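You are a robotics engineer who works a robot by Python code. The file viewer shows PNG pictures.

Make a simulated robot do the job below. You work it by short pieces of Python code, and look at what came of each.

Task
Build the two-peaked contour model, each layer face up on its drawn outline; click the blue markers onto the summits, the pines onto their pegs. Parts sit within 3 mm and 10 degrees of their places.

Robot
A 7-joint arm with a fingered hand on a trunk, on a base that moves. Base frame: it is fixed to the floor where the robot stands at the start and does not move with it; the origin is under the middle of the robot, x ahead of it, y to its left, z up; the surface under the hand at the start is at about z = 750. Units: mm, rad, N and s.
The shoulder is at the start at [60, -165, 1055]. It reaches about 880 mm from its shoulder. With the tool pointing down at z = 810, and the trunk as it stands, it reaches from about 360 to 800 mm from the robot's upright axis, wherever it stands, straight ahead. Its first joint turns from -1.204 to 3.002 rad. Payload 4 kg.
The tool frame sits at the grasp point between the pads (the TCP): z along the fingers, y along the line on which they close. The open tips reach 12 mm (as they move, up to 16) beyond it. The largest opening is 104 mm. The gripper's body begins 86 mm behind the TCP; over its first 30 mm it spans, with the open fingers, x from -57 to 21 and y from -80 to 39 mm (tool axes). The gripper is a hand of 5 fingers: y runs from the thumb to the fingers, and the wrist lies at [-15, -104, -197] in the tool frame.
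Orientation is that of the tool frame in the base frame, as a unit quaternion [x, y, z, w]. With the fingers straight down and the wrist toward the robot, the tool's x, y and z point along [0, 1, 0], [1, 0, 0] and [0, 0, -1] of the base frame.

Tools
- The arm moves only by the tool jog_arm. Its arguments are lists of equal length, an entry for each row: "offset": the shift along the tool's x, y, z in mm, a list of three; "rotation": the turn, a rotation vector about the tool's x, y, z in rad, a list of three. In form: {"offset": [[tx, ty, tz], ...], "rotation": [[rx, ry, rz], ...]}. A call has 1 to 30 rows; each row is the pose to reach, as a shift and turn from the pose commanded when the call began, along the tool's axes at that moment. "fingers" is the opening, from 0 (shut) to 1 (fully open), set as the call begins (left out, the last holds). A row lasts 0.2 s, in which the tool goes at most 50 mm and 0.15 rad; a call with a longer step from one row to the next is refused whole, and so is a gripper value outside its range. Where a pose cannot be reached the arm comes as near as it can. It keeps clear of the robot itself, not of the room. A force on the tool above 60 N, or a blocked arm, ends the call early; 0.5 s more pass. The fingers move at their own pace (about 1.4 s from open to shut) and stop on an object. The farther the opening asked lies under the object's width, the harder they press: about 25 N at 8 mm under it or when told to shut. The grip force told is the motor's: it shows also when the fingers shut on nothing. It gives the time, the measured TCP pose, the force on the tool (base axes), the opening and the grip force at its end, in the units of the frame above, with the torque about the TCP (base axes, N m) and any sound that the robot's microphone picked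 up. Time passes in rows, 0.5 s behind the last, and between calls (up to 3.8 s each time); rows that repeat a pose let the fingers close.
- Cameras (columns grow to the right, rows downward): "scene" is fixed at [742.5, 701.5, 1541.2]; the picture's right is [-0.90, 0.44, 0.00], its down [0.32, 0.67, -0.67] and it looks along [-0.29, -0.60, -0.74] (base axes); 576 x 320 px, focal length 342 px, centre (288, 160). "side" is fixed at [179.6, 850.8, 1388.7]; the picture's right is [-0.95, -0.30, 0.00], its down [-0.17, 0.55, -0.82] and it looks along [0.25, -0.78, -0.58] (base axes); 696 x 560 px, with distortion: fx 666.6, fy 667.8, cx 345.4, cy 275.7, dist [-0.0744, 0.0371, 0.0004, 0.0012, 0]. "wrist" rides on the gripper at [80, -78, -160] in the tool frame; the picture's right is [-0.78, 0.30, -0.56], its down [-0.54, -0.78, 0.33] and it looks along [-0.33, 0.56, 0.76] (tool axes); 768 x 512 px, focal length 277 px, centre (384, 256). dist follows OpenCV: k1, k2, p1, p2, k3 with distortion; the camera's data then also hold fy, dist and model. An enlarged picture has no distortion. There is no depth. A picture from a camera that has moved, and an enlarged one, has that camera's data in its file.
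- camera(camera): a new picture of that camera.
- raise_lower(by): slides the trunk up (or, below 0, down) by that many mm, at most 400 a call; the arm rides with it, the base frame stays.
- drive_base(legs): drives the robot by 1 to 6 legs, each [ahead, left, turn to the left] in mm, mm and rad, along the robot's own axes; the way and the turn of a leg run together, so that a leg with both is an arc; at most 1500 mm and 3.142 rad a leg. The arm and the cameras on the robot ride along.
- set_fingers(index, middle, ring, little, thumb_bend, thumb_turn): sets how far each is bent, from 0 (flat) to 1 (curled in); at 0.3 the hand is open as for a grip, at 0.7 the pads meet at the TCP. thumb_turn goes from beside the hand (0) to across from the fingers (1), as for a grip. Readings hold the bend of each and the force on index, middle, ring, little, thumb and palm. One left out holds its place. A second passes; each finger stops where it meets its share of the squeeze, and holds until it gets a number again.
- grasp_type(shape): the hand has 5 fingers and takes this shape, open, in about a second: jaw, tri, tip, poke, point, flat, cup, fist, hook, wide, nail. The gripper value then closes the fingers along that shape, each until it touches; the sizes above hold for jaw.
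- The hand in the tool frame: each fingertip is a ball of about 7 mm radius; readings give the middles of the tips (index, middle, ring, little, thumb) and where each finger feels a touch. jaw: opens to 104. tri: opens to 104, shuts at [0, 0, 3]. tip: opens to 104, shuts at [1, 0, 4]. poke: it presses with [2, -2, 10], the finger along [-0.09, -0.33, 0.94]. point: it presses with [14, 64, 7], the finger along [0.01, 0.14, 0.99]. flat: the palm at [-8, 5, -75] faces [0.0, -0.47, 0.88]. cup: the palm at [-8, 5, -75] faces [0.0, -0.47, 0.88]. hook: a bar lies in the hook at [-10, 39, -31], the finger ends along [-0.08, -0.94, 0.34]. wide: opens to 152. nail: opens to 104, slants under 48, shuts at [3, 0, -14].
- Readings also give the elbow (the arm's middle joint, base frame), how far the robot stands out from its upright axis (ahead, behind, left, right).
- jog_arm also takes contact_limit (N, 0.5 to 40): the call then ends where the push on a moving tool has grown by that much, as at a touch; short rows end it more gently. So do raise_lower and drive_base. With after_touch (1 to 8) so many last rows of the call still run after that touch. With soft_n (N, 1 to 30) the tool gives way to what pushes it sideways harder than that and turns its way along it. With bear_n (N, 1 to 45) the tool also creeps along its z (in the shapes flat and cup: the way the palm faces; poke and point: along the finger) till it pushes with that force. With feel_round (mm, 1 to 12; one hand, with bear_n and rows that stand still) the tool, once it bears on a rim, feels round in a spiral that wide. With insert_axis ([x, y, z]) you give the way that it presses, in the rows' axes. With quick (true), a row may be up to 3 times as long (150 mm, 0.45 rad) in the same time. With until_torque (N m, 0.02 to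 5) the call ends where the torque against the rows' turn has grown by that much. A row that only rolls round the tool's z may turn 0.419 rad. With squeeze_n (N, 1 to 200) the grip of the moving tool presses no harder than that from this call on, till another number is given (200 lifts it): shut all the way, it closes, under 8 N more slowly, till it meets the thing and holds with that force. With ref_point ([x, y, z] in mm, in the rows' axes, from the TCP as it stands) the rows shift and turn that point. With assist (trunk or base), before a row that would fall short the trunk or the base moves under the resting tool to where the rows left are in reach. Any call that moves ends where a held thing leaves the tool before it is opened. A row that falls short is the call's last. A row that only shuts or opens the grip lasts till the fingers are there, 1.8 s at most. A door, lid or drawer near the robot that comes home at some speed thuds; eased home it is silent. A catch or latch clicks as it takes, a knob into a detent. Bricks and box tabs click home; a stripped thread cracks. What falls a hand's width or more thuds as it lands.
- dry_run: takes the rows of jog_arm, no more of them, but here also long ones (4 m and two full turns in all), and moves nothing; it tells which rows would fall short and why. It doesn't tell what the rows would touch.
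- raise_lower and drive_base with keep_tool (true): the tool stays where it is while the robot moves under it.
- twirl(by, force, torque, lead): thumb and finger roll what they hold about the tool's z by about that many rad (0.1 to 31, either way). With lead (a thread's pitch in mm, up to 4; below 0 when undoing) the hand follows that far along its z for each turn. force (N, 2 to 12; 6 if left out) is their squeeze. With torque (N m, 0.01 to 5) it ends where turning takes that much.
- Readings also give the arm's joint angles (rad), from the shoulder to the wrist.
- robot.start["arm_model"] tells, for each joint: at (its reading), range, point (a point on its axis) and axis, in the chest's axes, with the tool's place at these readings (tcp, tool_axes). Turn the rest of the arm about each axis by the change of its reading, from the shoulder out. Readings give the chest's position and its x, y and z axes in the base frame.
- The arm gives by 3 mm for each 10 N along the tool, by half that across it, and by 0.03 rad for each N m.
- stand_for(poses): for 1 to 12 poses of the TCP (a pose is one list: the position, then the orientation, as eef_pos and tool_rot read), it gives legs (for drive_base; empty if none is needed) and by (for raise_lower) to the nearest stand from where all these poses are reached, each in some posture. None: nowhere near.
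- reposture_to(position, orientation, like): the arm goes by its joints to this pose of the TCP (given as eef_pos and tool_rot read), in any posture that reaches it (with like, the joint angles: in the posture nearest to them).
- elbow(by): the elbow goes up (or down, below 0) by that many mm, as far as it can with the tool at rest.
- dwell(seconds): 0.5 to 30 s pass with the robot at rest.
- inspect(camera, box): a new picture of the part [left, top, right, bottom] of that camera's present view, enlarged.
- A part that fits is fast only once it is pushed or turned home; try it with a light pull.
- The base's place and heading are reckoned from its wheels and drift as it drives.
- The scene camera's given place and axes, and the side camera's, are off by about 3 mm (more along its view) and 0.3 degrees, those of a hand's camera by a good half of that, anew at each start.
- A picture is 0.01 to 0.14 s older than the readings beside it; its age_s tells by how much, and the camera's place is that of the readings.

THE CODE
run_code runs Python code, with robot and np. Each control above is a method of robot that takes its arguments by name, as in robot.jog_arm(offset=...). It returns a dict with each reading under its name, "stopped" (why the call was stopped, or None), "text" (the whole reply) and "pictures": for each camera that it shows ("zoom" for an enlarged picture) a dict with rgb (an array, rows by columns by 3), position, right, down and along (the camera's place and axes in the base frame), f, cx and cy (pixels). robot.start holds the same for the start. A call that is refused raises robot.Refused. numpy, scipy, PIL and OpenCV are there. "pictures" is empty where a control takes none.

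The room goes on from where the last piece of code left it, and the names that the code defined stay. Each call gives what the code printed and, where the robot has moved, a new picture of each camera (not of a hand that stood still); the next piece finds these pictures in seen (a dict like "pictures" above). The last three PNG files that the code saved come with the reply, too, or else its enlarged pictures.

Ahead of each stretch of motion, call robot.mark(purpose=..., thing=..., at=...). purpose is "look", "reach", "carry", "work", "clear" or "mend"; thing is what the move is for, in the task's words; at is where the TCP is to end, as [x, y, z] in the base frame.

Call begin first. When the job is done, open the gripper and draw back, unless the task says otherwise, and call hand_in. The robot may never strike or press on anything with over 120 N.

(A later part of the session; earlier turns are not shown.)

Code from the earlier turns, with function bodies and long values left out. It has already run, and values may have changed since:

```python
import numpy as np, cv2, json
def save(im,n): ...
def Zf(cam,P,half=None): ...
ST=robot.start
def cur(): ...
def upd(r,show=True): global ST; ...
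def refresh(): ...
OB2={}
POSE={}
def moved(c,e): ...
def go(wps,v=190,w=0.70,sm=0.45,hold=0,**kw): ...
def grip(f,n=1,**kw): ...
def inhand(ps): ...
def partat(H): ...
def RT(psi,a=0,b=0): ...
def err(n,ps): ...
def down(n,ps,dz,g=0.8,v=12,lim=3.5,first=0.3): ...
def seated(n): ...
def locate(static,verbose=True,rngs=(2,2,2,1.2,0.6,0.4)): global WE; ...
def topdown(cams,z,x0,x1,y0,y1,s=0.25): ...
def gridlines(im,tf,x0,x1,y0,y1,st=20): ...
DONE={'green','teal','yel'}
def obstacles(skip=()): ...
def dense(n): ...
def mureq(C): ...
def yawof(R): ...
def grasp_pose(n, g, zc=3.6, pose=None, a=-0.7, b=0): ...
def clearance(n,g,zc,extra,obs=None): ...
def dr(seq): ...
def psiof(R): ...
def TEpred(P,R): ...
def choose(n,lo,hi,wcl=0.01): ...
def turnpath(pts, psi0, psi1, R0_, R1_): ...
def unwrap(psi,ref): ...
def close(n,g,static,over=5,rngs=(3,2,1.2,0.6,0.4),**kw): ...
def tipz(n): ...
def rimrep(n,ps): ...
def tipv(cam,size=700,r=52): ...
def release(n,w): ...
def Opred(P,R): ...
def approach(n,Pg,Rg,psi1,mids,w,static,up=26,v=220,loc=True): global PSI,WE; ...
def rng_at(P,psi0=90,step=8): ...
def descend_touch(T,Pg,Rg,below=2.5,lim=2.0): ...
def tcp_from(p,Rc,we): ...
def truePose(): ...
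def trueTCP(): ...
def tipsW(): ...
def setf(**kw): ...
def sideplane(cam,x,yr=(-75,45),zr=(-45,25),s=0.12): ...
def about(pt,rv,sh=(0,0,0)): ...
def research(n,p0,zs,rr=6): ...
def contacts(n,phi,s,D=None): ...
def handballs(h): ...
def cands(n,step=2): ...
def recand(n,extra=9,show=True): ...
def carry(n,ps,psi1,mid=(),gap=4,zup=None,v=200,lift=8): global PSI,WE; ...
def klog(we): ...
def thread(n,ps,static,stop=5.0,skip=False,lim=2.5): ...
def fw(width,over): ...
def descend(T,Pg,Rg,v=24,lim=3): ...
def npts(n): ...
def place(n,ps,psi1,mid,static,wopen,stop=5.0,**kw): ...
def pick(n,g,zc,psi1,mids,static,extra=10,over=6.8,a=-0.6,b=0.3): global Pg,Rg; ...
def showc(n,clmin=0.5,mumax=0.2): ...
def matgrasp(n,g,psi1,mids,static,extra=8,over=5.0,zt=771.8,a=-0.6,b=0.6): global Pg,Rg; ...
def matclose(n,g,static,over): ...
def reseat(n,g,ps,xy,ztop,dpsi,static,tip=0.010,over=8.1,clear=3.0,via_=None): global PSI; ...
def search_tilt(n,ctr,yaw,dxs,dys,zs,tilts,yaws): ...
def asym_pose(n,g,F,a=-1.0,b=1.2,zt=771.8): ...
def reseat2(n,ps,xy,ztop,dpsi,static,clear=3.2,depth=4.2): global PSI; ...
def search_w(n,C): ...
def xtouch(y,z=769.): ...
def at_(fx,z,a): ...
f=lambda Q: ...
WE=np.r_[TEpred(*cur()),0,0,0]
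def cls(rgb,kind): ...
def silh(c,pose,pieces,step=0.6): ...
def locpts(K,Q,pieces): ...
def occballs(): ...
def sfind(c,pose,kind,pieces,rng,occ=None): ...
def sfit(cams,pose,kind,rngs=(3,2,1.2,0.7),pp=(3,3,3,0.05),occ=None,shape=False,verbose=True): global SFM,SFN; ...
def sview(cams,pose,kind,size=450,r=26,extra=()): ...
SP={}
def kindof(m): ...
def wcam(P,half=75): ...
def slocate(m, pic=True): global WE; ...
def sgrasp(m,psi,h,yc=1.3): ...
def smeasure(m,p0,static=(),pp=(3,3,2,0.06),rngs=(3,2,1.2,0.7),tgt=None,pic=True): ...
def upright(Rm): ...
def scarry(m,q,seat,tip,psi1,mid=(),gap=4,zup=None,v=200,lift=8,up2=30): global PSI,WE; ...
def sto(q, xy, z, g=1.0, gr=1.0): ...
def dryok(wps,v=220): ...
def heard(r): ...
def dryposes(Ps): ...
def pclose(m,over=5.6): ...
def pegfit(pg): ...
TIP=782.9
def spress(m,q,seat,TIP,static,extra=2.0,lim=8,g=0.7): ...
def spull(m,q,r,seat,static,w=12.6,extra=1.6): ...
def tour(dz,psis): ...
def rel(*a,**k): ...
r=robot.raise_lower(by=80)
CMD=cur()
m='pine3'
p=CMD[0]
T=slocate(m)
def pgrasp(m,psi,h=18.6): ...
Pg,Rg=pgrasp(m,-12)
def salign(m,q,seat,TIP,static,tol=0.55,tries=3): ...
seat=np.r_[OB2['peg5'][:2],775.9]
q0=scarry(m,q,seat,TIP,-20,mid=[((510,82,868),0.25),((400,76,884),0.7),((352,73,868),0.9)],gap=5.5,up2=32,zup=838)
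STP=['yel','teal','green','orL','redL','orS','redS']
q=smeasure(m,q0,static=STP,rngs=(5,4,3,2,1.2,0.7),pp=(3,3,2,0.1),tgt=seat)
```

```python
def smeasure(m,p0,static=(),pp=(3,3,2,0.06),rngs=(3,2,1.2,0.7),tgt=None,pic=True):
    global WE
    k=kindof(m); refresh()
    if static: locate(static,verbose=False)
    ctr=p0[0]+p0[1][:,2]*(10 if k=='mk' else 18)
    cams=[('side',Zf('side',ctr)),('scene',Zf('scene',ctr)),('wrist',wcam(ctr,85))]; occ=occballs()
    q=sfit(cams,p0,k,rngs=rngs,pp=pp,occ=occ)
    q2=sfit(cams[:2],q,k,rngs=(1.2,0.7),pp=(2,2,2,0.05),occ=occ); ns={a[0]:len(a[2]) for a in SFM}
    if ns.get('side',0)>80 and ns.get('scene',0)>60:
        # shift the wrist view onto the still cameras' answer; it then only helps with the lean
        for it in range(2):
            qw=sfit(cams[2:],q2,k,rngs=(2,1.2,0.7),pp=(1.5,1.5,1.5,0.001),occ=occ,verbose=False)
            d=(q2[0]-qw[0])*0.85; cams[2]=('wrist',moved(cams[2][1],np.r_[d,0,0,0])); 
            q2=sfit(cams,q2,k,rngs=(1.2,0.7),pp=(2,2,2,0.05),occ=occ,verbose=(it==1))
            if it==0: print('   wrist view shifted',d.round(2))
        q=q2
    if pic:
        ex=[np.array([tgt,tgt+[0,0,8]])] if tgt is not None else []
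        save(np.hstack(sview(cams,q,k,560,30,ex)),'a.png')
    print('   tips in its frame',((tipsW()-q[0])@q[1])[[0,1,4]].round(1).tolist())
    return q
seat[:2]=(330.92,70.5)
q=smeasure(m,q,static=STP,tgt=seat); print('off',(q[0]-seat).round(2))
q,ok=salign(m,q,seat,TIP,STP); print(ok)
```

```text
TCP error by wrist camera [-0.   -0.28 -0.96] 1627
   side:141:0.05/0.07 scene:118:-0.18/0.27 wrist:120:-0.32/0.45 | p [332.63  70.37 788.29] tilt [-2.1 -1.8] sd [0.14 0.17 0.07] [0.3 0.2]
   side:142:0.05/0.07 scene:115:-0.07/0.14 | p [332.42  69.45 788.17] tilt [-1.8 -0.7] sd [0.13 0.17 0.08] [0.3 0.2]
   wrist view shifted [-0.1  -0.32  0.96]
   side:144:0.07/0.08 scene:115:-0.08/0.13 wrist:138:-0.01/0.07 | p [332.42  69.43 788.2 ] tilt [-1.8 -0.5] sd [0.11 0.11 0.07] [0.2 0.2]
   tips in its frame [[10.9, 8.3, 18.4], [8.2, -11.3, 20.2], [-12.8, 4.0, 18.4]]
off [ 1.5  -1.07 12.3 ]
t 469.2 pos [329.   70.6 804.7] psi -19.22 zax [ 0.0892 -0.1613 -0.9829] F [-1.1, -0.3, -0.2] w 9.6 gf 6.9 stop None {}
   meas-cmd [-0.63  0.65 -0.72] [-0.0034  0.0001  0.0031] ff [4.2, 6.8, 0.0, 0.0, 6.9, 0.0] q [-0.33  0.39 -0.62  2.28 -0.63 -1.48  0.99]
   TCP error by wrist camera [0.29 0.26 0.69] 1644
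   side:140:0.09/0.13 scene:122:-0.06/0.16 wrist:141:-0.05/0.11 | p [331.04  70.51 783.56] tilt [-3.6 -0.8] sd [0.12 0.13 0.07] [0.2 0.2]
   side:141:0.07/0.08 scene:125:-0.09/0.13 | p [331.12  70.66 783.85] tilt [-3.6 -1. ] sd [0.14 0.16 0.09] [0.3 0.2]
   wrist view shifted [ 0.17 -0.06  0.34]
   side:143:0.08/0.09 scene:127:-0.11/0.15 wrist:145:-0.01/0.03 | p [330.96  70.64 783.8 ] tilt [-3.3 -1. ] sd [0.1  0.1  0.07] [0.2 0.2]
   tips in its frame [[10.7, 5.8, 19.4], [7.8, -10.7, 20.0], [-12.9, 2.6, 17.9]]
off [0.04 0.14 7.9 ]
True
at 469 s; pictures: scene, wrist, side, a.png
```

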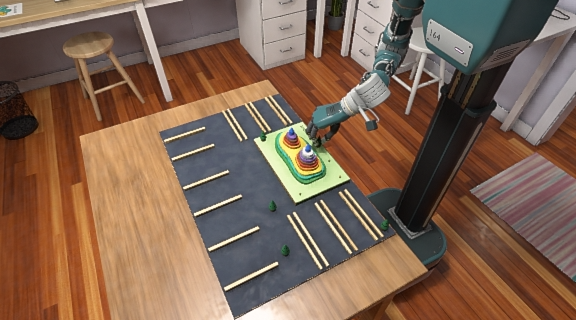

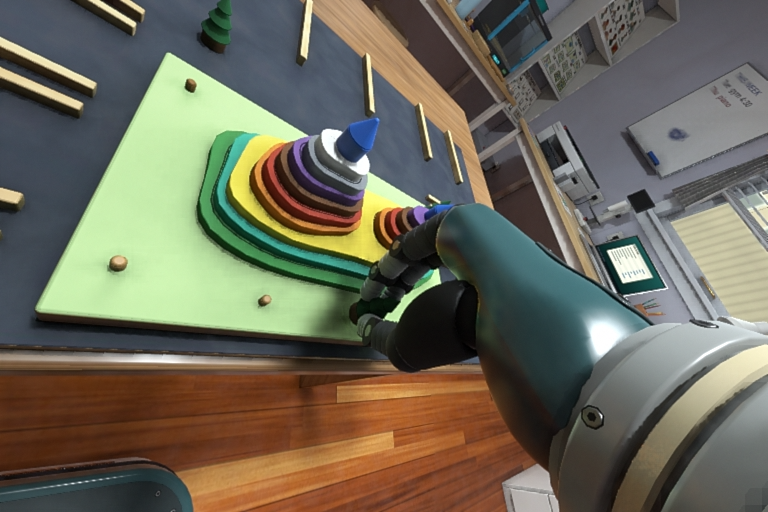

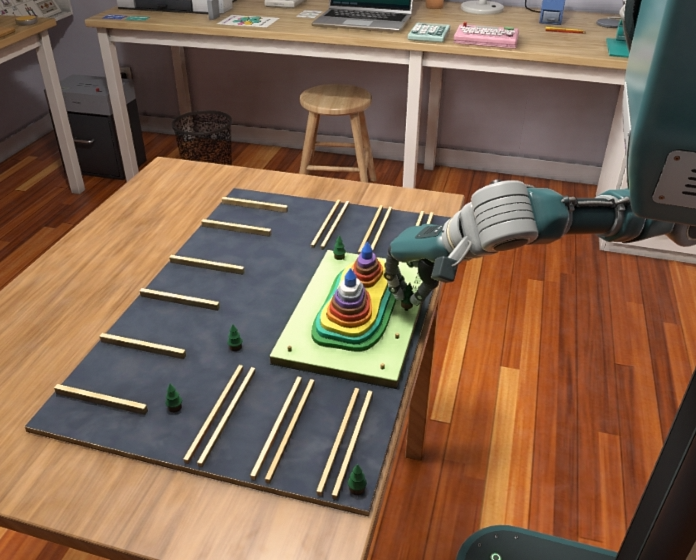

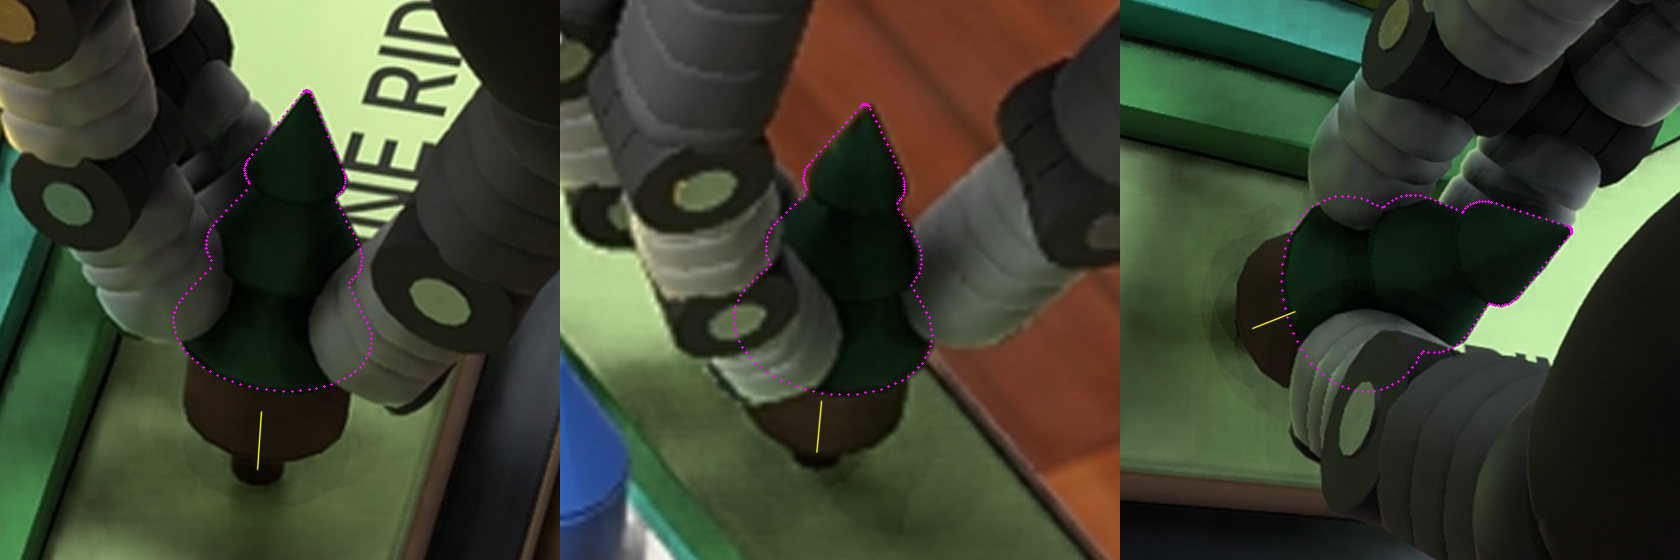

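```python
q,r=spress(m,q,seat,TIP,STP,extra=2.3)
if 'snap' in heard(r) and 'pop' not in heard(r): q,r=spull(m,q,r,seat,STP,w=12.0,extra=2.2)
```

```text
t 471.7 pos [329.7  70.6 798.1] psi -19.38 zax [ 0.0857 -0.1637 -0.9828] F [0.7, 0.1, 1.4] w 10.2 gf 12.3 stop None {'heard': 'snap'}
   meas-cmd [-0.81  0.39  2.88] [-0.0055  0.0032 -0.    ] ff [6.0, 10.1, 0.1, 0.0, 11.5, 0.0] q [-0.33  0.39 -0.62  2.26 -0.63 -1.46  1.  ]
   !! heard: snap
[0.43, -0.37, 2.1] [[5.9, 7.8, 3.3], [-6.6, 9.1, 7.6], None, None, [1.5, -5.8, 4.0]]
   TCP error by wrist camera [ 0.27 -1.66  1.12] 1644
   side:142:0.06/0.07 scene:103:-0.13/0.18 wrist:147:0.01/0.08 | p [331.16  70.9  776.01] tilt [-0.6 -1.2] sd [0.11 0.12 0.07] [0.2 0.2]
   side:143:0.05/0.07 scene:97:-0.12/0.16 | p [331.33  70.8  776.01] tilt [-0.9 -1.1] sd [0.14 0.18 0.09] [0.3 0.2]
   wrist view shifted [ 0.19 -0.45 -0.4 ]
   side:139:0.05/0.07 scene:105:-0.15/0.18 wrist:146:-0.01/0.08 | p [331.18  70.76 776.02] tilt [-0.6 -1. ] sd [0.11 0.12 0.07] [0.2 0.2]
   tips in its frame [[11.0, 5.0, 19.7], [5.6, -11.8, 20.4], [-12.2, 5.3, 18.3]]
off [0.26 0.26 0.12]
t 474.1 pos [329.2  70.3 797.7] psi -19.23 zax [ 0.0864 -0.1609 -0.9832] F [0.4, 0.5, -1.0] w 13.2 gf 0.0 stop None {}
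   meas-cmd [-1.42  0.18 -0.67] [-0.0029  0.0029  0.0029] ff [1.9, 1.5, 0.0, 0.1, 2.0, 0.0] q [-0.33  0.39 -0.62  2.26 -0.63 -1.46  1.  ]
pull [0.47, 0.34, -1.7] [[4.6, 7.8, 1.0], [-6.1, 9.5, 2.5], None, None, [0.1, -6.5, 3.2]]
   TCP error by wrist camera [-0.24 -1.05  0.97] 1647
   side:157:0.08/0.09 scene:117:-0.16/0.19 wrist:154:-0.01/0.07 | p [331.05  70.78 775.92] tilt [ 0.  -1.1] sd [0.09 0.11 0.07] [0.2 0.2]
   side:156:0.04/0.07 scene:116:-0.11/0.16 | p [331.23  70.64 776.05] tilt [-0.2 -0.8] sd [0.12 0.15 0.08] [0.3 0.2]
   wrist view shifted [ 0.26 -0.38 -0.27]
   side:155:0.04/0.08 scene:118:-0.15/0.17 wrist:155:0.01/0.06 | p [331.13  70.69 776.01] tilt [-0.1 -0.9] sd [0.09 0.1  0.07] [0.2 0.2]
   tips in its frame [[13.0, 4.9, 20.6], [7.4, -11.9, 22.1], [-12.6, 4.8, 18.9]]
off [0.21 0.19 0.11]
at 474 s; pictures: scene, wrist, side, a.png
```

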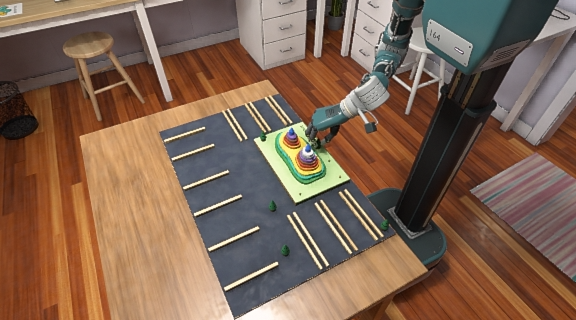

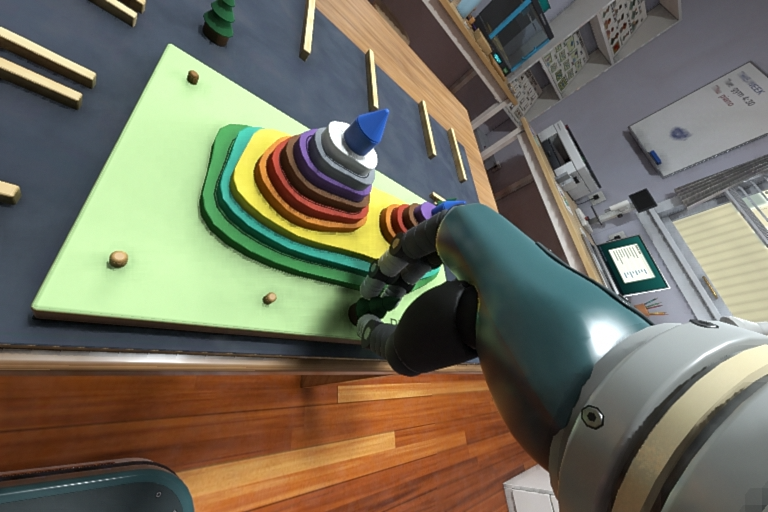

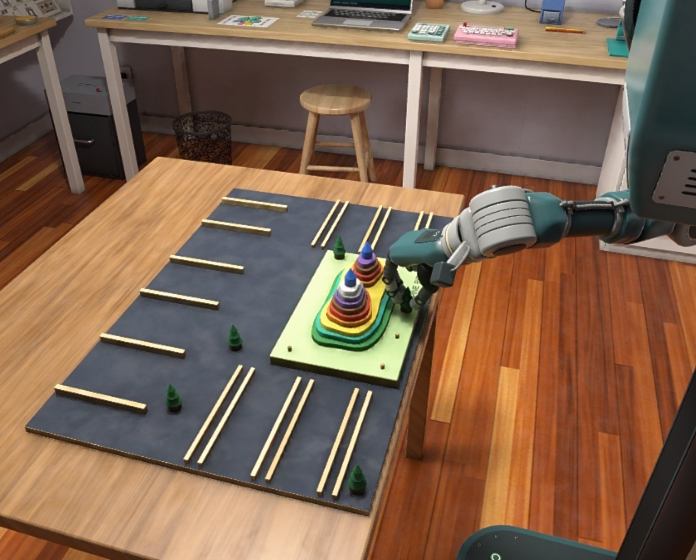

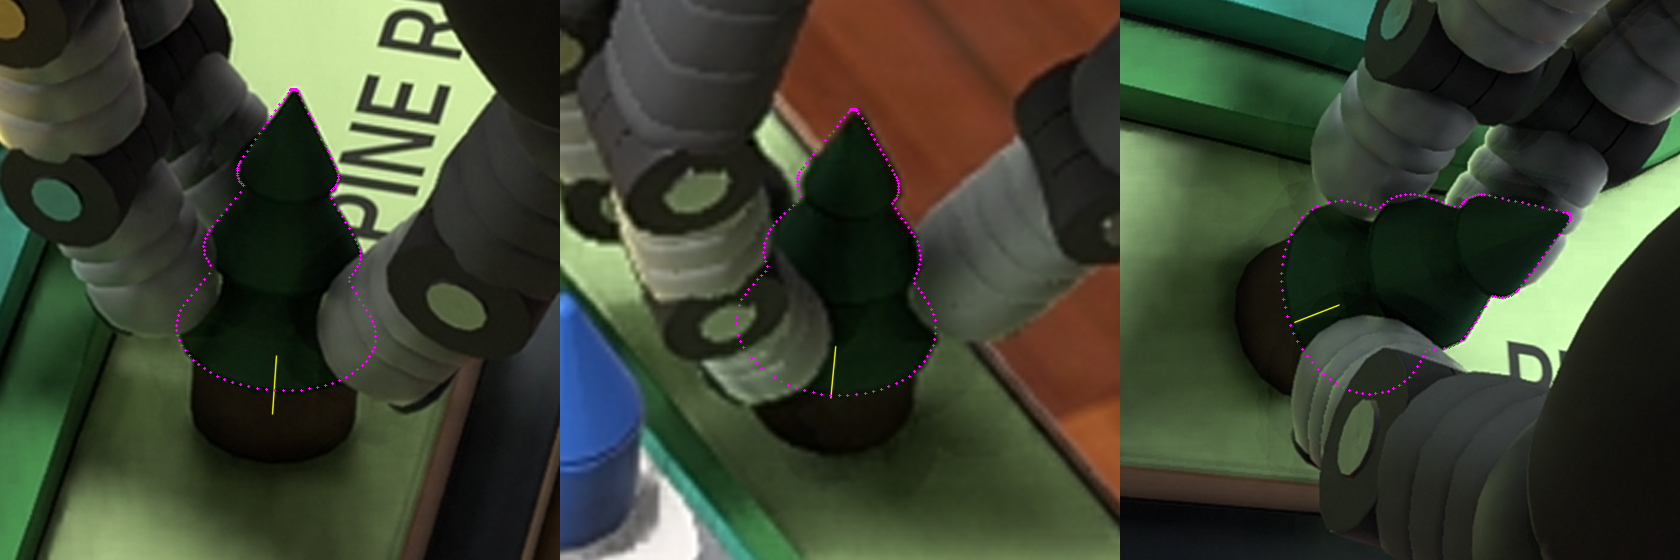

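```python
DONE.add(m); SP[m]=q
def pgrasp(m,psi,h=18.8):
    R=RT(psi,-5.5,-6.0); return SP[m][0]+[0,0,h]-R@np.array([0,2.1,3.3]),R
m='pine2'; Pg,Rg=pgrasp(m,-10); p=CMD[0]
robot.mark(purpose='clear',thing='pine',at=(p+[0,0,45]).tolist())
T=approach(m,Pg,Rg,-10,[(p+[0,0,0.3],0,1.5),(p+[0,0,14],0,45),(p+[0,0,45],0.0,130),((352,73,872),0.15),((410,78,884),0.35),((490,135,866),0.65)],23.5,[],up=28,loc=False)
T=slocate(m); print('to go',Pg-T,ST['elbow'])
if np.abs(Pg-T+[0,0,28]).max()<4.5 and SFN>100: q=pclose(m,over=5.2)
```

```text
t 477.5 pos [549.1 208.2 809.6] psi -9.85 zax [ 0.0809 -0.1247 -0.9889] F [-0.6, -0.6, -0.1] w 21.1 gf 0.1 stop None {}
   meas-cmd [ 1.22 -0.78  0.64] [-0.0054 -0.005   0.0022] ff [0.1, 0.0, 0.0, 0.0, 0.0, 0.1] q [ 0.41  0.1  -0.8   1.6  -0.3  -1.46  0.92]
   to go [ -1.08  -0.03 -28.47] [[9.6, 18.2, 3.9], [-9.2, 19.3, 4.7], [-25.4, -6.6, -54.6], [-35.8, -8.1, -61.9], [-0.5, -18.0, 3.2]]
   wrist:216:-0.02/0.09 | p [546.17 211.32 759.83] tilt [ 0.  -0.1] sd [0.11 0.16 0.25] [0.1 0.1]
   wrist shift [ 1.61 -1.21  0.06] 216
to go [ -2.27104053   1.41615674 -28.14877159] [205.0, 10.7, 939.6]
t 479.5 pos [546.2 209.6 781.2] psi -9.89 zax [ 0.07   -0.121  -0.9902] F [-0.1, -0.5, 0.2] w 21.1 gf 0.1 stop None {}
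   meas-cmd [ 0.59 -0.8   0.39] [-0.0076  0.0011  0.0029] ff [0.0, 0.0, 0.0, 0.0, 0.0, 0.0] q [ 0.39  0.1  -0.8   1.54 -0.32 -1.39  0.95]
   wrist:201:0.01/0.10 | p [546.16 211.55 760.25] tilt [ 0.  -0.1] sd [0.13 0.18 0.23] [0.1 0.1]
   wrist shift [ 1.62 -1.44 -0.35] 201
left [0.16294097 0.72505741 0.63893863]
t 481.3 pos [545.6 211.9 781.5] psi -9.88 zax [ 0.0728 -0.1212 -0.99  ] F [0.1, 0.4, 1.7] w 8.4 gf 7.2 stop None {}
   meas-cmd [-0.01  0.77  0.69] [-0.0079 -0.0017  0.0031] ff [6.1, 7.2, 0.1, 0.0, 6.2, 0.0] q [ 0.39  0.09 -0.8   1.54 -0.32 -1.39  0.95]
[[7.8, 7.2, 4.0], [-9.1, 13.1, 3.7]] [0.3, -12.4, 1.6] [[3.5, 5.4, 5.2], [-6.4, 8.9, 6.6], None, None, [-1.9, -7.3, 4.3]]
   side:115:0.02/0.05 scene:79:0.08/0.09 wrist:113:-0.11/0.16 | p [545.52 209.45 760.47] tilt [0.7 0.4] sd [0.2  0.13 0.1 ] [0.2 0.3]
   side:116:0.00/0.03 scene:77:0.07/0.08 | p [544.97 209.67 760.32] tilt [ 1.5 -0.2] sd [0.24 0.19 0.09] [0.3 0.4]
   wrist view shifted [-0.95  0.94  1.06]
   side:117:0.01/0.03 scene:77:0.07/0.10 wrist:113:-0.01/0.03 | p [545.04 209.61 760.34] tilt [ 1.4 -0.1] sd [0.18 0.12 0.09] [0.2 0.3]
   tips in its frame [[9.1, 7.6, 17.3], [11.7, -9.9, 20.0], [-11.7, 3.9, 18.2]]
at 481 s; pictures: scene, wrist, side, a.png
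```

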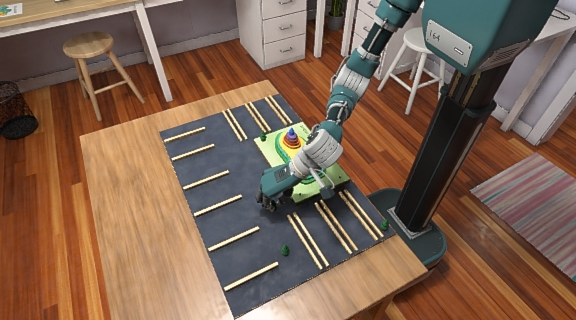

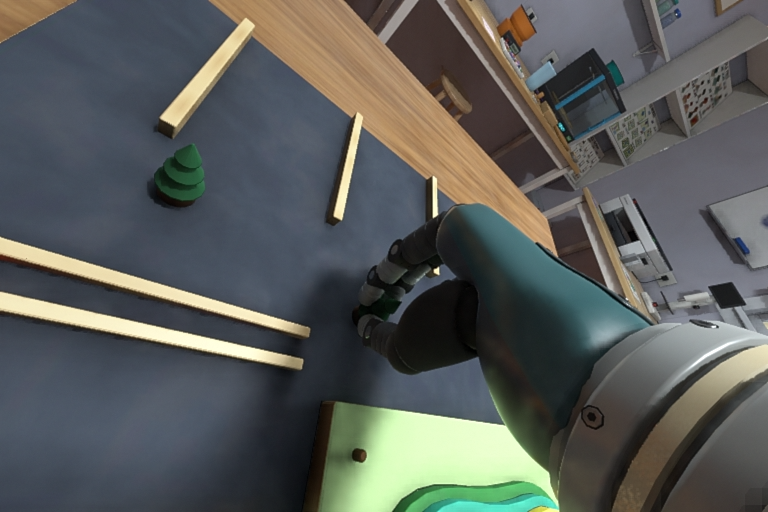

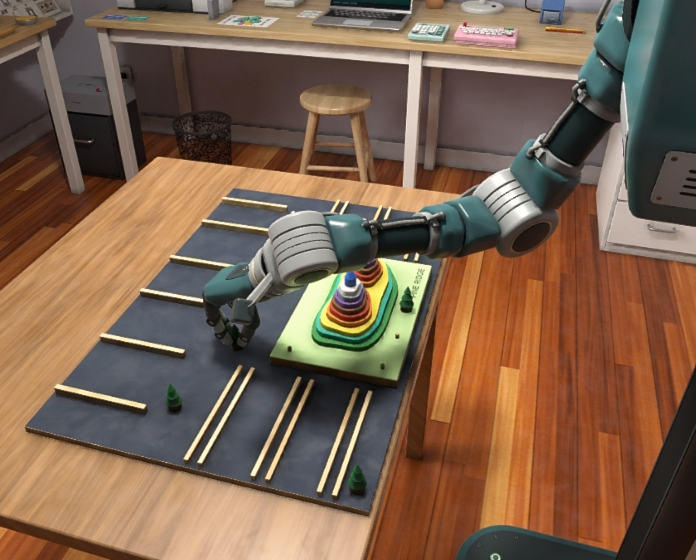

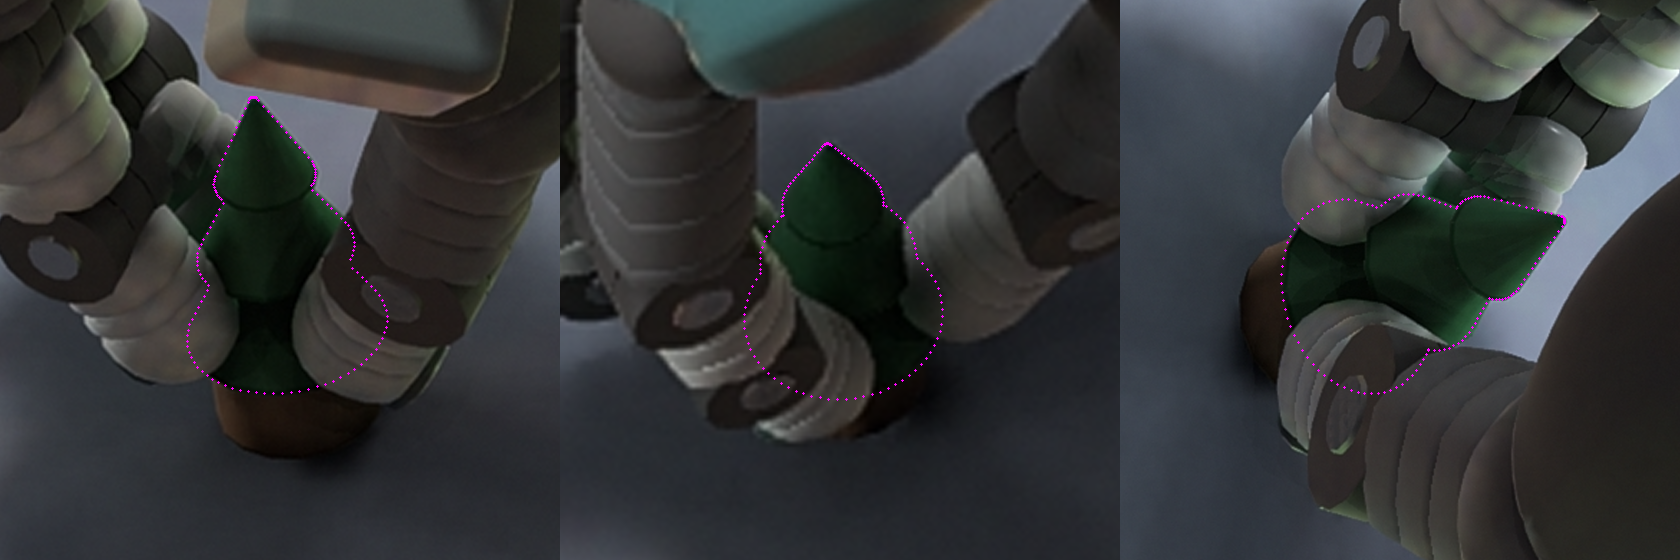

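```python
for pg in ['peg5','peg4','peg3','peg1']:
    print(pg,{k:round(float(np.linalg.norm(dense(k)@POSE[k][1][:2,:2].T+POSE[k][0][:2]-OB2[pg][:2],axis=1).min()),1) for k in ['green','teal','yel','orL','redL','brL','puL','gray']})
seat=np.array([328.47,137.45,775.9])
q0=scarry(m,q,seat,TIP,-20,mid=[((495,212,852),0.2),((400,205,868),0.6),((345,170,858),0.85)],gap=5.5,up2=32,zup=836)
q=smeasure(m,q0,static=STP,rngs=(5,4,3,2,1.2,0.7),pp=(3,3,2,0.1),tgt=seat); print('off',(q[0]-seat).round(2))
if SFN>200 and np.abs(q[0]-seat)[:2].max()<5: q,ok=salign(m,q,seat,TIP,STP); print(ok)
```

```text
peg5 {'green': 19.9, 'teal': 28.2, 'yel': 36.6, 'orL': 56.1, 'redL': 58.4, 'brL': 63.2, 'puL': 67.4, 'gray': 71.1}
peg4 {'green': 20.7, 'teal': 28.3, 'yel': 34.2, 'orL': 40.4, 'redL': 44.0, 'brL': 48.7, 'puL': 52.8, 'gray': 56.9}
peg3 {'green': 41.6, 'teal': 49.6, 'yel': 55.5, 'orL': 65.9, 'redL': 69.9, 'brL': 73.6, 'puL': 77.6, 'gray': 81.9}
peg1 {'green': 37.9, 'teal': 46.6, 'yel': 54.4, 'orL': 66.2, 'redL': 71.9, 'brL': 75.3, 'puL': 79.3, 'gray': 83.0}
t 484.4 pos [330.1 137.8 807.4] psi -19.89 zax [ 0.0748 -0.1422 -0.987 ] F [-0.5, -0.3, 0.3] w 10.0 gf 13.0 stop None {}
   meas-cmd [-0.67  0.58 -1.54] [-0.0061 -0.0014 -0.0012] ff [2.1, 7.2, 0.0, 0.0, 8.0, 0.0] q [-0.11  0.35 -0.9   2.2  -0.64 -1.7   1.13]
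[[9.3, 7.4, 3.0], [-8.8, 11.9, 3.3]] [0.3, -12.4, 1.6] [[4.6, 4.9, 1.4], [-5.6, 8.7, 7.5], None, None, [-1.0, -6.8, 2.8]]
   TCP error by wrist camera [-0.9  -0.83 -0.42] 891
   side:112:0.06/0.09 scene:81:-0.17/0.21 wrist:81:-0.01/0.13 | p [329.47 134.41 786.96] tilt [0.1 2.5] sd [0.16 0.12 0.09] [0.2 0.3]
   side:115:0.06/0.10 scene:84:-0.12/0.14 | p [329.61 134.58 787.18] tilt [-0.1  2.6] sd [0.2  0.18 0.1 ] [0.3 0.3]
   wrist view shifted [ 0.29 -0.   -0.03]
   side:111:0.05/0.08 scene:86:-0.15/0.18 wrist:82:0.01/0.05 | p [329.71 134.62 787.19] tilt [-0.3  2.5] sd [0.16 0.12 0.09] [0.2 0.3]
   tips in its frame [[8.7, 10.1, 19.0], [10.0, -8.5, 20.2], [-12.4, 4.7, 18.9]]
off [ 1.24 -2.83 11.29]
t 486.2 pos [328.7 140.  808. ] psi -19.89 zax [ 0.0748 -0.1422 -0.987 ] F [-0.1, -0.3, 1.1] w 9.3 gf 10.7 stop None {}
   meas-cmd [-0.82 -0.05  1.95] [-0.0061 -0.0014 -0.0012] ff [3.1, 8.9, 0.0, 0.0, 9.4, 0.0] q [-0.11  0.34 -0.91  2.2  -0.65 -1.7   1.13]
   TCP error by wrist camera [ 0.12 -1.02 -0.47] 875
   side:115:0.06/0.08 scene:62:-0.10/0.22 wrist:84:0.04/0.13 | p [328.44 136.69 785.76] tilt [0.7 2.7] sd [0.17 0.13 0.1 ] [0.2 0.3]
   side:112:0.03/0.04 scene:63:-0.13/0.15 | p [328.39 137.19 786.04] tilt [0.8 2.4] sd [0.22 0.18 0.11] [0.3 0.4]
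   wrist view shifted [0.09 0.41 0.29]
   side:113:0.02/0.04 scene:58:-0.13/0.17 wrist:85:-0.01/0.06 | p [328.48 137.1  785.98] tilt [0.7 2.5] sd [0.17 0.13 0.09] [0.2 0.3]
   tips in its frame [[8.6, 10.1, 19.1], [9.8, -8.4, 20.4], [-12.5, 4.8, 18.7]]
off [ 1.000e-02 -3.500e-01  1.008e+01]
t 486.9 pos [328.9 140.5 804.9] psi -19.89 zax [ 0.0748 -0.1422 -0.987 ] F [-0.3, 1.0, 0.8] w 8.8 gf 11.2 stop None {}
   meas-cmd [-0.62  0.15  0.53] [-0.0061 -0.0014 -0.0012] ff [3.0, 9.2, 0.0, 0.0, 10.1, 0.1] q [-0.11  0.34 -0.91  2.19 -0.65 -1.69  1.13]
   TCP error by wrist camera [-0.73 -0.67  0.81] 827
   side:116:0.13/0.15 scene:85:-0.06/0.12 wrist:83:-0.18/0.32 | p [327.91 136.23 783.29] tilt [0.5 3.4] sd [0.17 0.14 0.11] [0.2 0.3]
   side:115:0.03/0.04 scene:90:-0.04/0.14 | p [327.99 136.8  783.65] tilt [0.5 2.9] sd [0.2  0.18 0.11] [0.3 0.3]
   wrist view shifted [ 0.86 -0.33 -0.75]
   side:116:0.03/0.04 scene:89:-0.07/0.14 wrist:83:0.02/0.06 | p [327.92 136.78 783.56] tilt [0.6 2.8] sd [0.17 0.13 0.09] [0.2 0.3]
   tips in its frame [[6.5, 10.7, 20.9], [8.9, -7.7, 21.8], [-13.4, 5.5, 20.1]]
off [-0.55 -0.67  7.66]
t 488.0 pos [329.2 141.2 805.8] psi -19.89 zax [ 0.0748 -0.1422 -0.987 ] F [-0.7, 0.2, 0.2] w 9.5 gf 11.7 stop None {}
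   meas-cmd [-0.78  0.28  0.69] [-0.0061 -0.0014 -0.0012] ff [3.4, 9.7, 0.1, 0.0, 9.7, 0.0] q [-0.11  0.33 -0.91  2.19 -0.65 -1.7   1.13]
   TCP error by wrist camera [-0.85 -1.14 -0.04] 809
   side:121:0.07/0.08 scene:93:-0.16/0.20 wrist:69:-0.20/0.48 | p [328.52 138.08 784.62] tilt [0.3 2.7] sd [0.18 0.14 0.1 ] [0.2 0.3]
   side:118:0.04/0.05 scene:94:-0.15/0.16 | p [328.63 138.38 784.85] tilt [0.1 2.6] sd [0.19 0.17 0.1 ] [0.3 0.3]
   wrist view shifted [ 0.83 -0.3  -0.65]
   side:119:0.04/0.05 scene:95:-0.14/0.17 wrist:81:0.02/0.08 | p [328.58 138.37 784.77] tilt [0.2 2.5] sd [0.17 0.13 0.09] [0.2 0.3]
   tips in its frame [[7.2, 9.8, 19.6], [9.2, -8.0, 21.1], [-13.1, 5.2, 19.5]]
off [0.11 0.92 8.87]
False
at 488 s; pictures: scene, wrist, side, a.png
```

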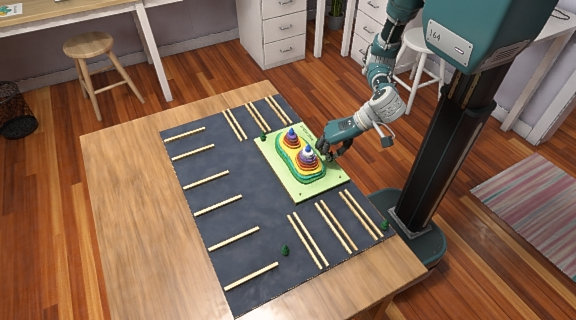

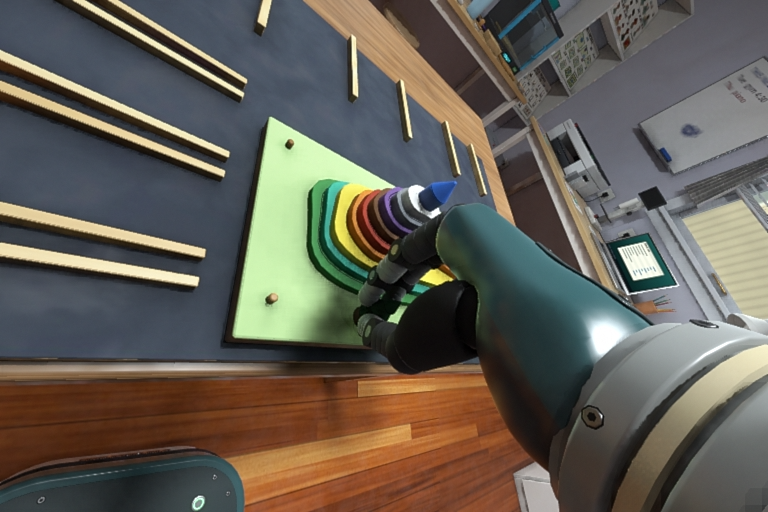

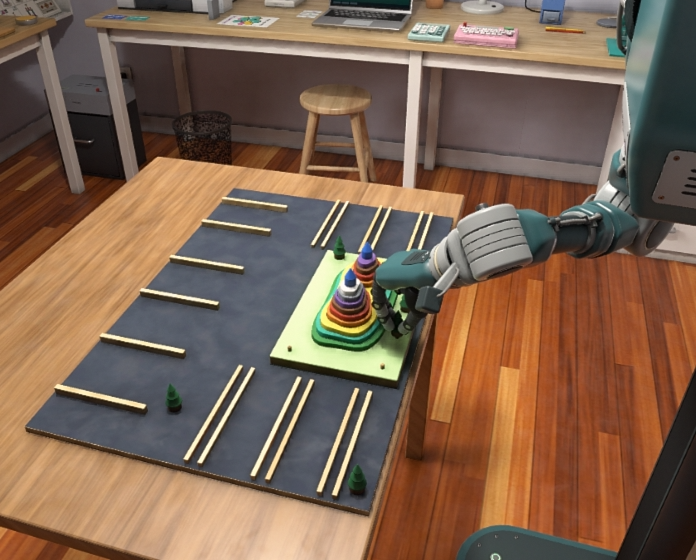

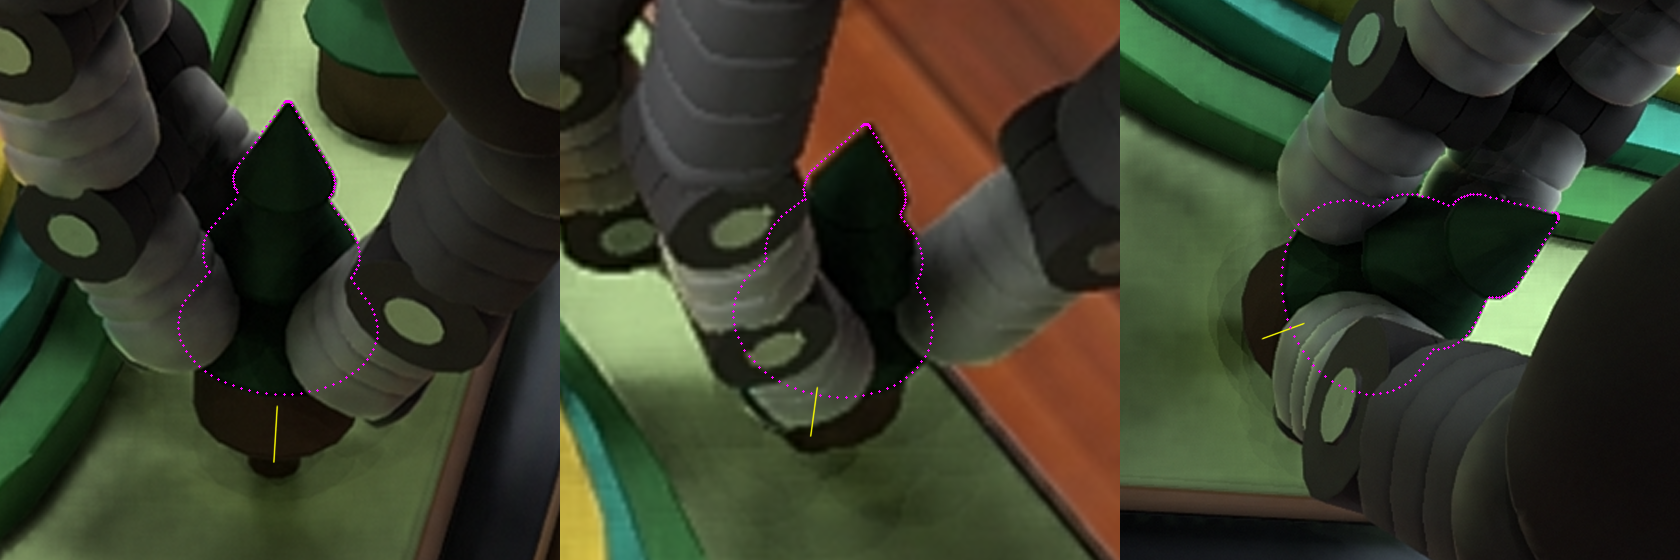

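```python
q,r=spress(m,q,seat,TIP,STP,extra=2.3,g=0.6,lim=6)
if 'snap' in heard(r) and 'pop' not in heard(r): q,r=spull(m,q,r,seat,STP,w=12.0,extra=2.0)
```

```text
t 490.9 pos [329.2 140.5 795.8] psi -19.98 zax [ 0.0747 -0.1423 -0.987 ] F [-0.5, 0.2, 5.8] w 9.1 gf 10.9 stop None {'heard': 'snap'}
   meas-cmd [-0.66  0.78  1.86] [-0.0061 -0.0016 -0.0029] ff [1.7, 10.6, 0.0, 0.1, 11.8, 0.1] q [-0.12  0.34 -0.9   2.17 -0.65 -1.67  1.15]
   !! heard: snap
[-0.55, 0.46, 5.47] [[4.4, 3.3, 4.5], [-7.2, 9.8, 5.5], None, None, [-0.4, -6.7, 4.1]]
   TCP error by wrist camera [-0.3  -1.41  0.89] 796
   side:114:-0.01/0.06 scene:62:-0.05/0.30 wrist:81:0.34/0.42 | p [328.29 137.28 775.39] tilt [ 0.8 -0.5] sd [0.18 0.16 0.12] [0.3 0.3]
   side:116:0.02/0.03 scene:69:-0.11/0.15 | p [328.56 137.6  775.84] tilt [ 0.3 -0.1] sd [0.2  0.21 0.11] [0.4 0.3]
   wrist view shifted [ 0.61  0.01 -0.34]
   side:114:0.02/0.03 scene:68:-0.09/0.19 wrist:96:0.02/0.05 | p [328.56 137.44 775.77] tilt [ 0.3 -0. ] sd [0.16 0.14 0.09] [0.3 0.3]
   tips in its frame [[8.0, 9.2, 19.5], [7.9, -9.6, 21.2], [-11.9, 7.8, 19.0]]
off [ 0.09 -0.01 -0.13]
t 494.1 pos [329.7 140.1 798.2] psi -19.89 zax [ 0.072  -0.1417 -0.9873] F [0.3, 0.4, -2.1] w 12.0 gf 0.1 stop None {}
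   meas-cmd [-0.03  0.26 -0.2 ] [-0.0056  0.0014 -0.0014] ff [0.5, 1.6, 0.0, 0.0, 1.6, 0.0] q [-0.12  0.34 -0.9   2.17 -0.65 -1.67  1.14]
pull [0.21, 0.16, -1.42] [[3.6, 4.8, 2.3], [-7.9, 9.8, 2.6], None, None, [-1.9, -7.8, 1.5]]
   TCP error by wrist camera [-0.09 -0.47  0.88] 807
   side:126:0.05/0.06 scene:93:-0.15/0.19 wrist:98:0.01/0.51 | p [328.68 137.1  775.76] tilt [ 0.2 -0.6] sd [0.14 0.13 0.1 ] [0.2 0.2]
   side:123:0.03/0.04 scene:89:-0.12/0.14 | p [328.87 137.42 775.98] tilt [-0.1 -0.8] sd [0.16 0.16 0.1 ] [0.3 0.3]
   wrist view shifted [ 0.82 -0.09 -0.31]
   side:123:0.04/0.05 scene:92:-0.12/0.16 wrist:117:0.03/0.06 | p [328.89 137.31 775.95] tilt [-0.2 -0.7] sd [0.12 0.11 0.08] [0.2 0.2]
   tips in its frame [[9.7, 9.7, 21.2], [9.3, -10.2, 22.9], [-13.1, 9.1, 19.8]]
off [ 0.42 -0.14  0.05]
at 494 s; pictures: scene, wrist, side, a.png
```

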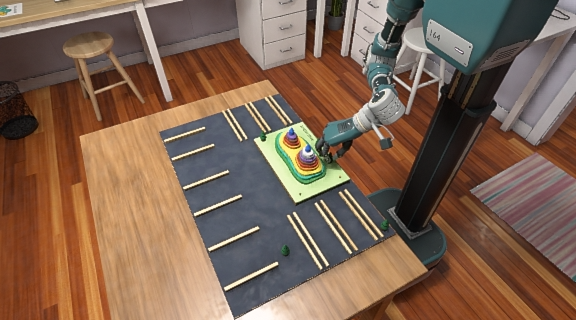

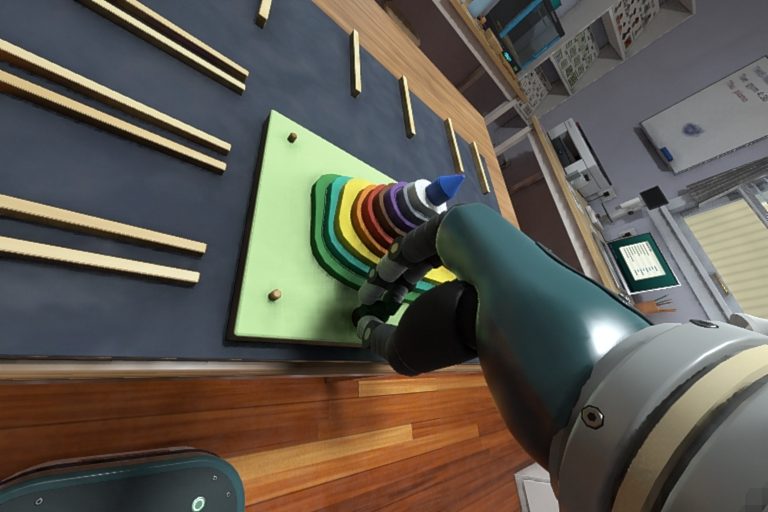

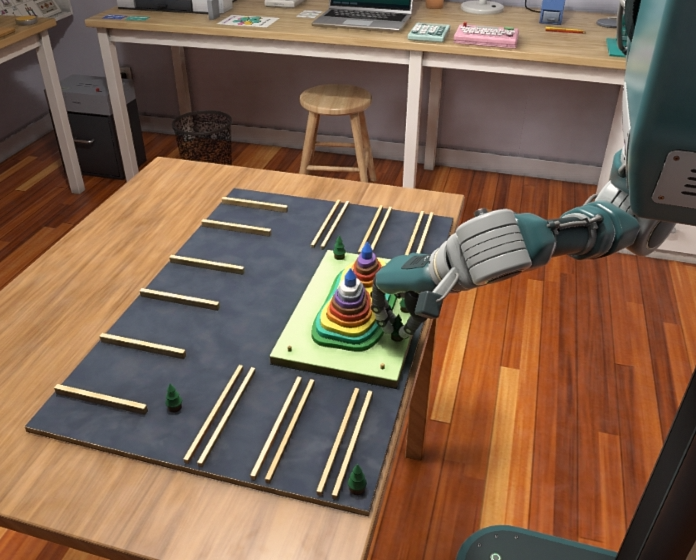

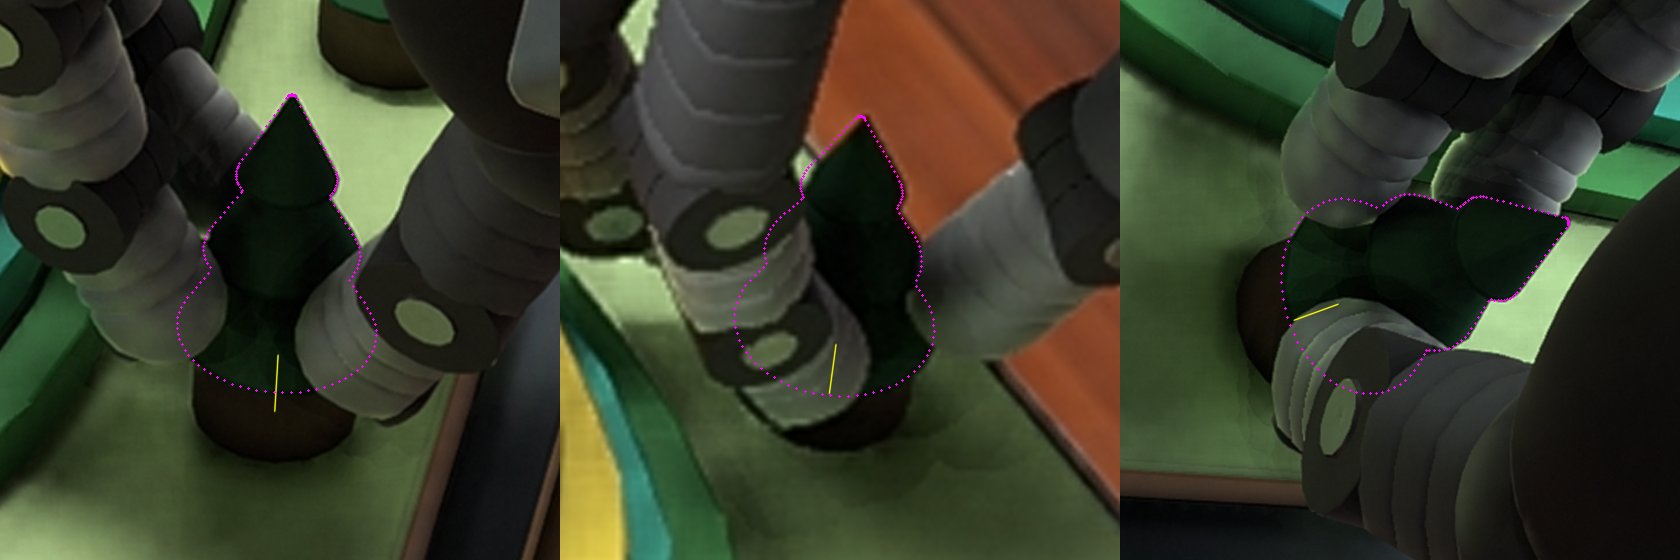

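```python
DONE.add(m); SP[m]=q
def pgrasp(m,psi,h=19.0):
    R=RT(psi,-3.6,-2.6); return SP[m][0]+[0,0,h]-R@np.array([0.5,1.8,3.3]),R
m='pine5'; Pg,Rg=pgrasp(m,-8); p=CMD[0]
robot.mark(purpose='clear',thing='pine',at=(p+[0,0,42]).tolist())
T=approach(m,Pg,Rg,-8,[(p+[0,0,0.3],0,1.5),(p+[0,0,14],0,45),(p+[0,4,42],0.0,130),((322,230,850),0.45)],23.5,[],up=28,loc=False)
T=slocate(m); print('to go',Pg-T,ST['elbow'])
if np.abs(Pg-T+[0,0,28]).max()<4.5 and SFN>100: q=pclose(m,over=5.2)
```

```text
t 497.9 pos [312.6 389.7 806.3] psi -8.19 zax [ 0.0583 -0.0552 -0.9968] F [-0.3, 0.6, 0.1] w 22.3 gf 0.0 stop None {}
   meas-cmd [ 0.66  0.57 -1.94] [-0.0014 -0.0027 -0.0033] ff [0.0, 0.0, 0.0, 0.0, 0.0, 0.0] q [ 0.31 -0.12 -1.42  1.7  -0.45 -1.87  1.4 ]
   to go [ -1.39  -0.18 -26.54] [[9.0, 18.4, 3.5], [-8.1, 18.0, 3.8], [-25.1, -7.4, -55.2], [-36.1, -9.4, -62.0], [-0.4, -19.1, 3.2]]
   wrist:181:0.03/0.10 | p [309.94 388.86 760.3 ] tilt [ 0.  -0.1] sd [0.12 0.15 0.27] [0.1 0.1]
   wrist shift [ 1.62  1.37 -0.4 ] 181
to go [ -2.21633317  -1.6809225  -26.22733903] [164.5, 89.6, 924.9]
t 499.9 pos [310.  386.8 781. ] psi -7.71 zax [ 0.0516 -0.0531 -0.9973] F [-0.4, 0.0, -0.5] w 22.3 gf 0.0 stop None {}
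   meas-cmd [ 0.28 -0.65 -1.01] [-0.0034  0.001   0.0024] ff [0.0, 0.0, 0.1, 0.1, 0.1, 0.0] q [ 0.34 -0.09 -1.46  1.66 -0.39 -1.82  1.48]
   wrist:179:0.07/0.11 | p [309.84 390.19 760.7 ] tilt [ 0.1 -0.1] sd [0.13 0.16 0.25] [0.1 0.1]
   wrist shift [ 1.72  0.04 -0.8 ] 179
left [0.10532602 2.42644761 0.28438338]
t 501.0 pos [309.4 389.1 780.8] psi -7.71 zax [ 0.0516 -0.0531 -0.9973] F [0.2, -0.2, 0.1] w 11.0 gf 17.8 stop None {}
   meas-cmd [-0.32 -0.77 -1.21] [-0.0034  0.001   0.0024] ff [7.2, 8.6, 0.1, 0.0, 14.5, 0.0] q [ 0.34 -0.09 -1.46  1.66 -0.39 -1.82  1.48]
[[9.0, 10.9, 2.2], [-8.6, 14.7, 3.5]] [-0.6, -9.8, 1.6] [[6.2, 6.9, 2.5], [-5.6, 11.0, 7.1], None, None, [0.2, -4.7, 3.1]]
   side:131:-0.03/0.08 scene:9:0.18/0.20 wrist:131:0.15/0.25 | p [310.55 389.66 760.01] tilt [ 4.1 -2.5] sd [0.14 0.13 0.14] [0.2 0.2]
   side:132:0.01/0.04 scene:10:-0.01/0.12 | p [310.56 390.13 759.94] tilt [ 4.1 -3.1] sd [0.16 0.17 0.22] [0.2 0.3]
   tips in its frame [[8.8, 8.6, 20.5], [10.3, -9.4, 21.1], [-12.9, 1.8, 19.0]]
at 501 s; pictures: scene, wrist, side, a.png
```

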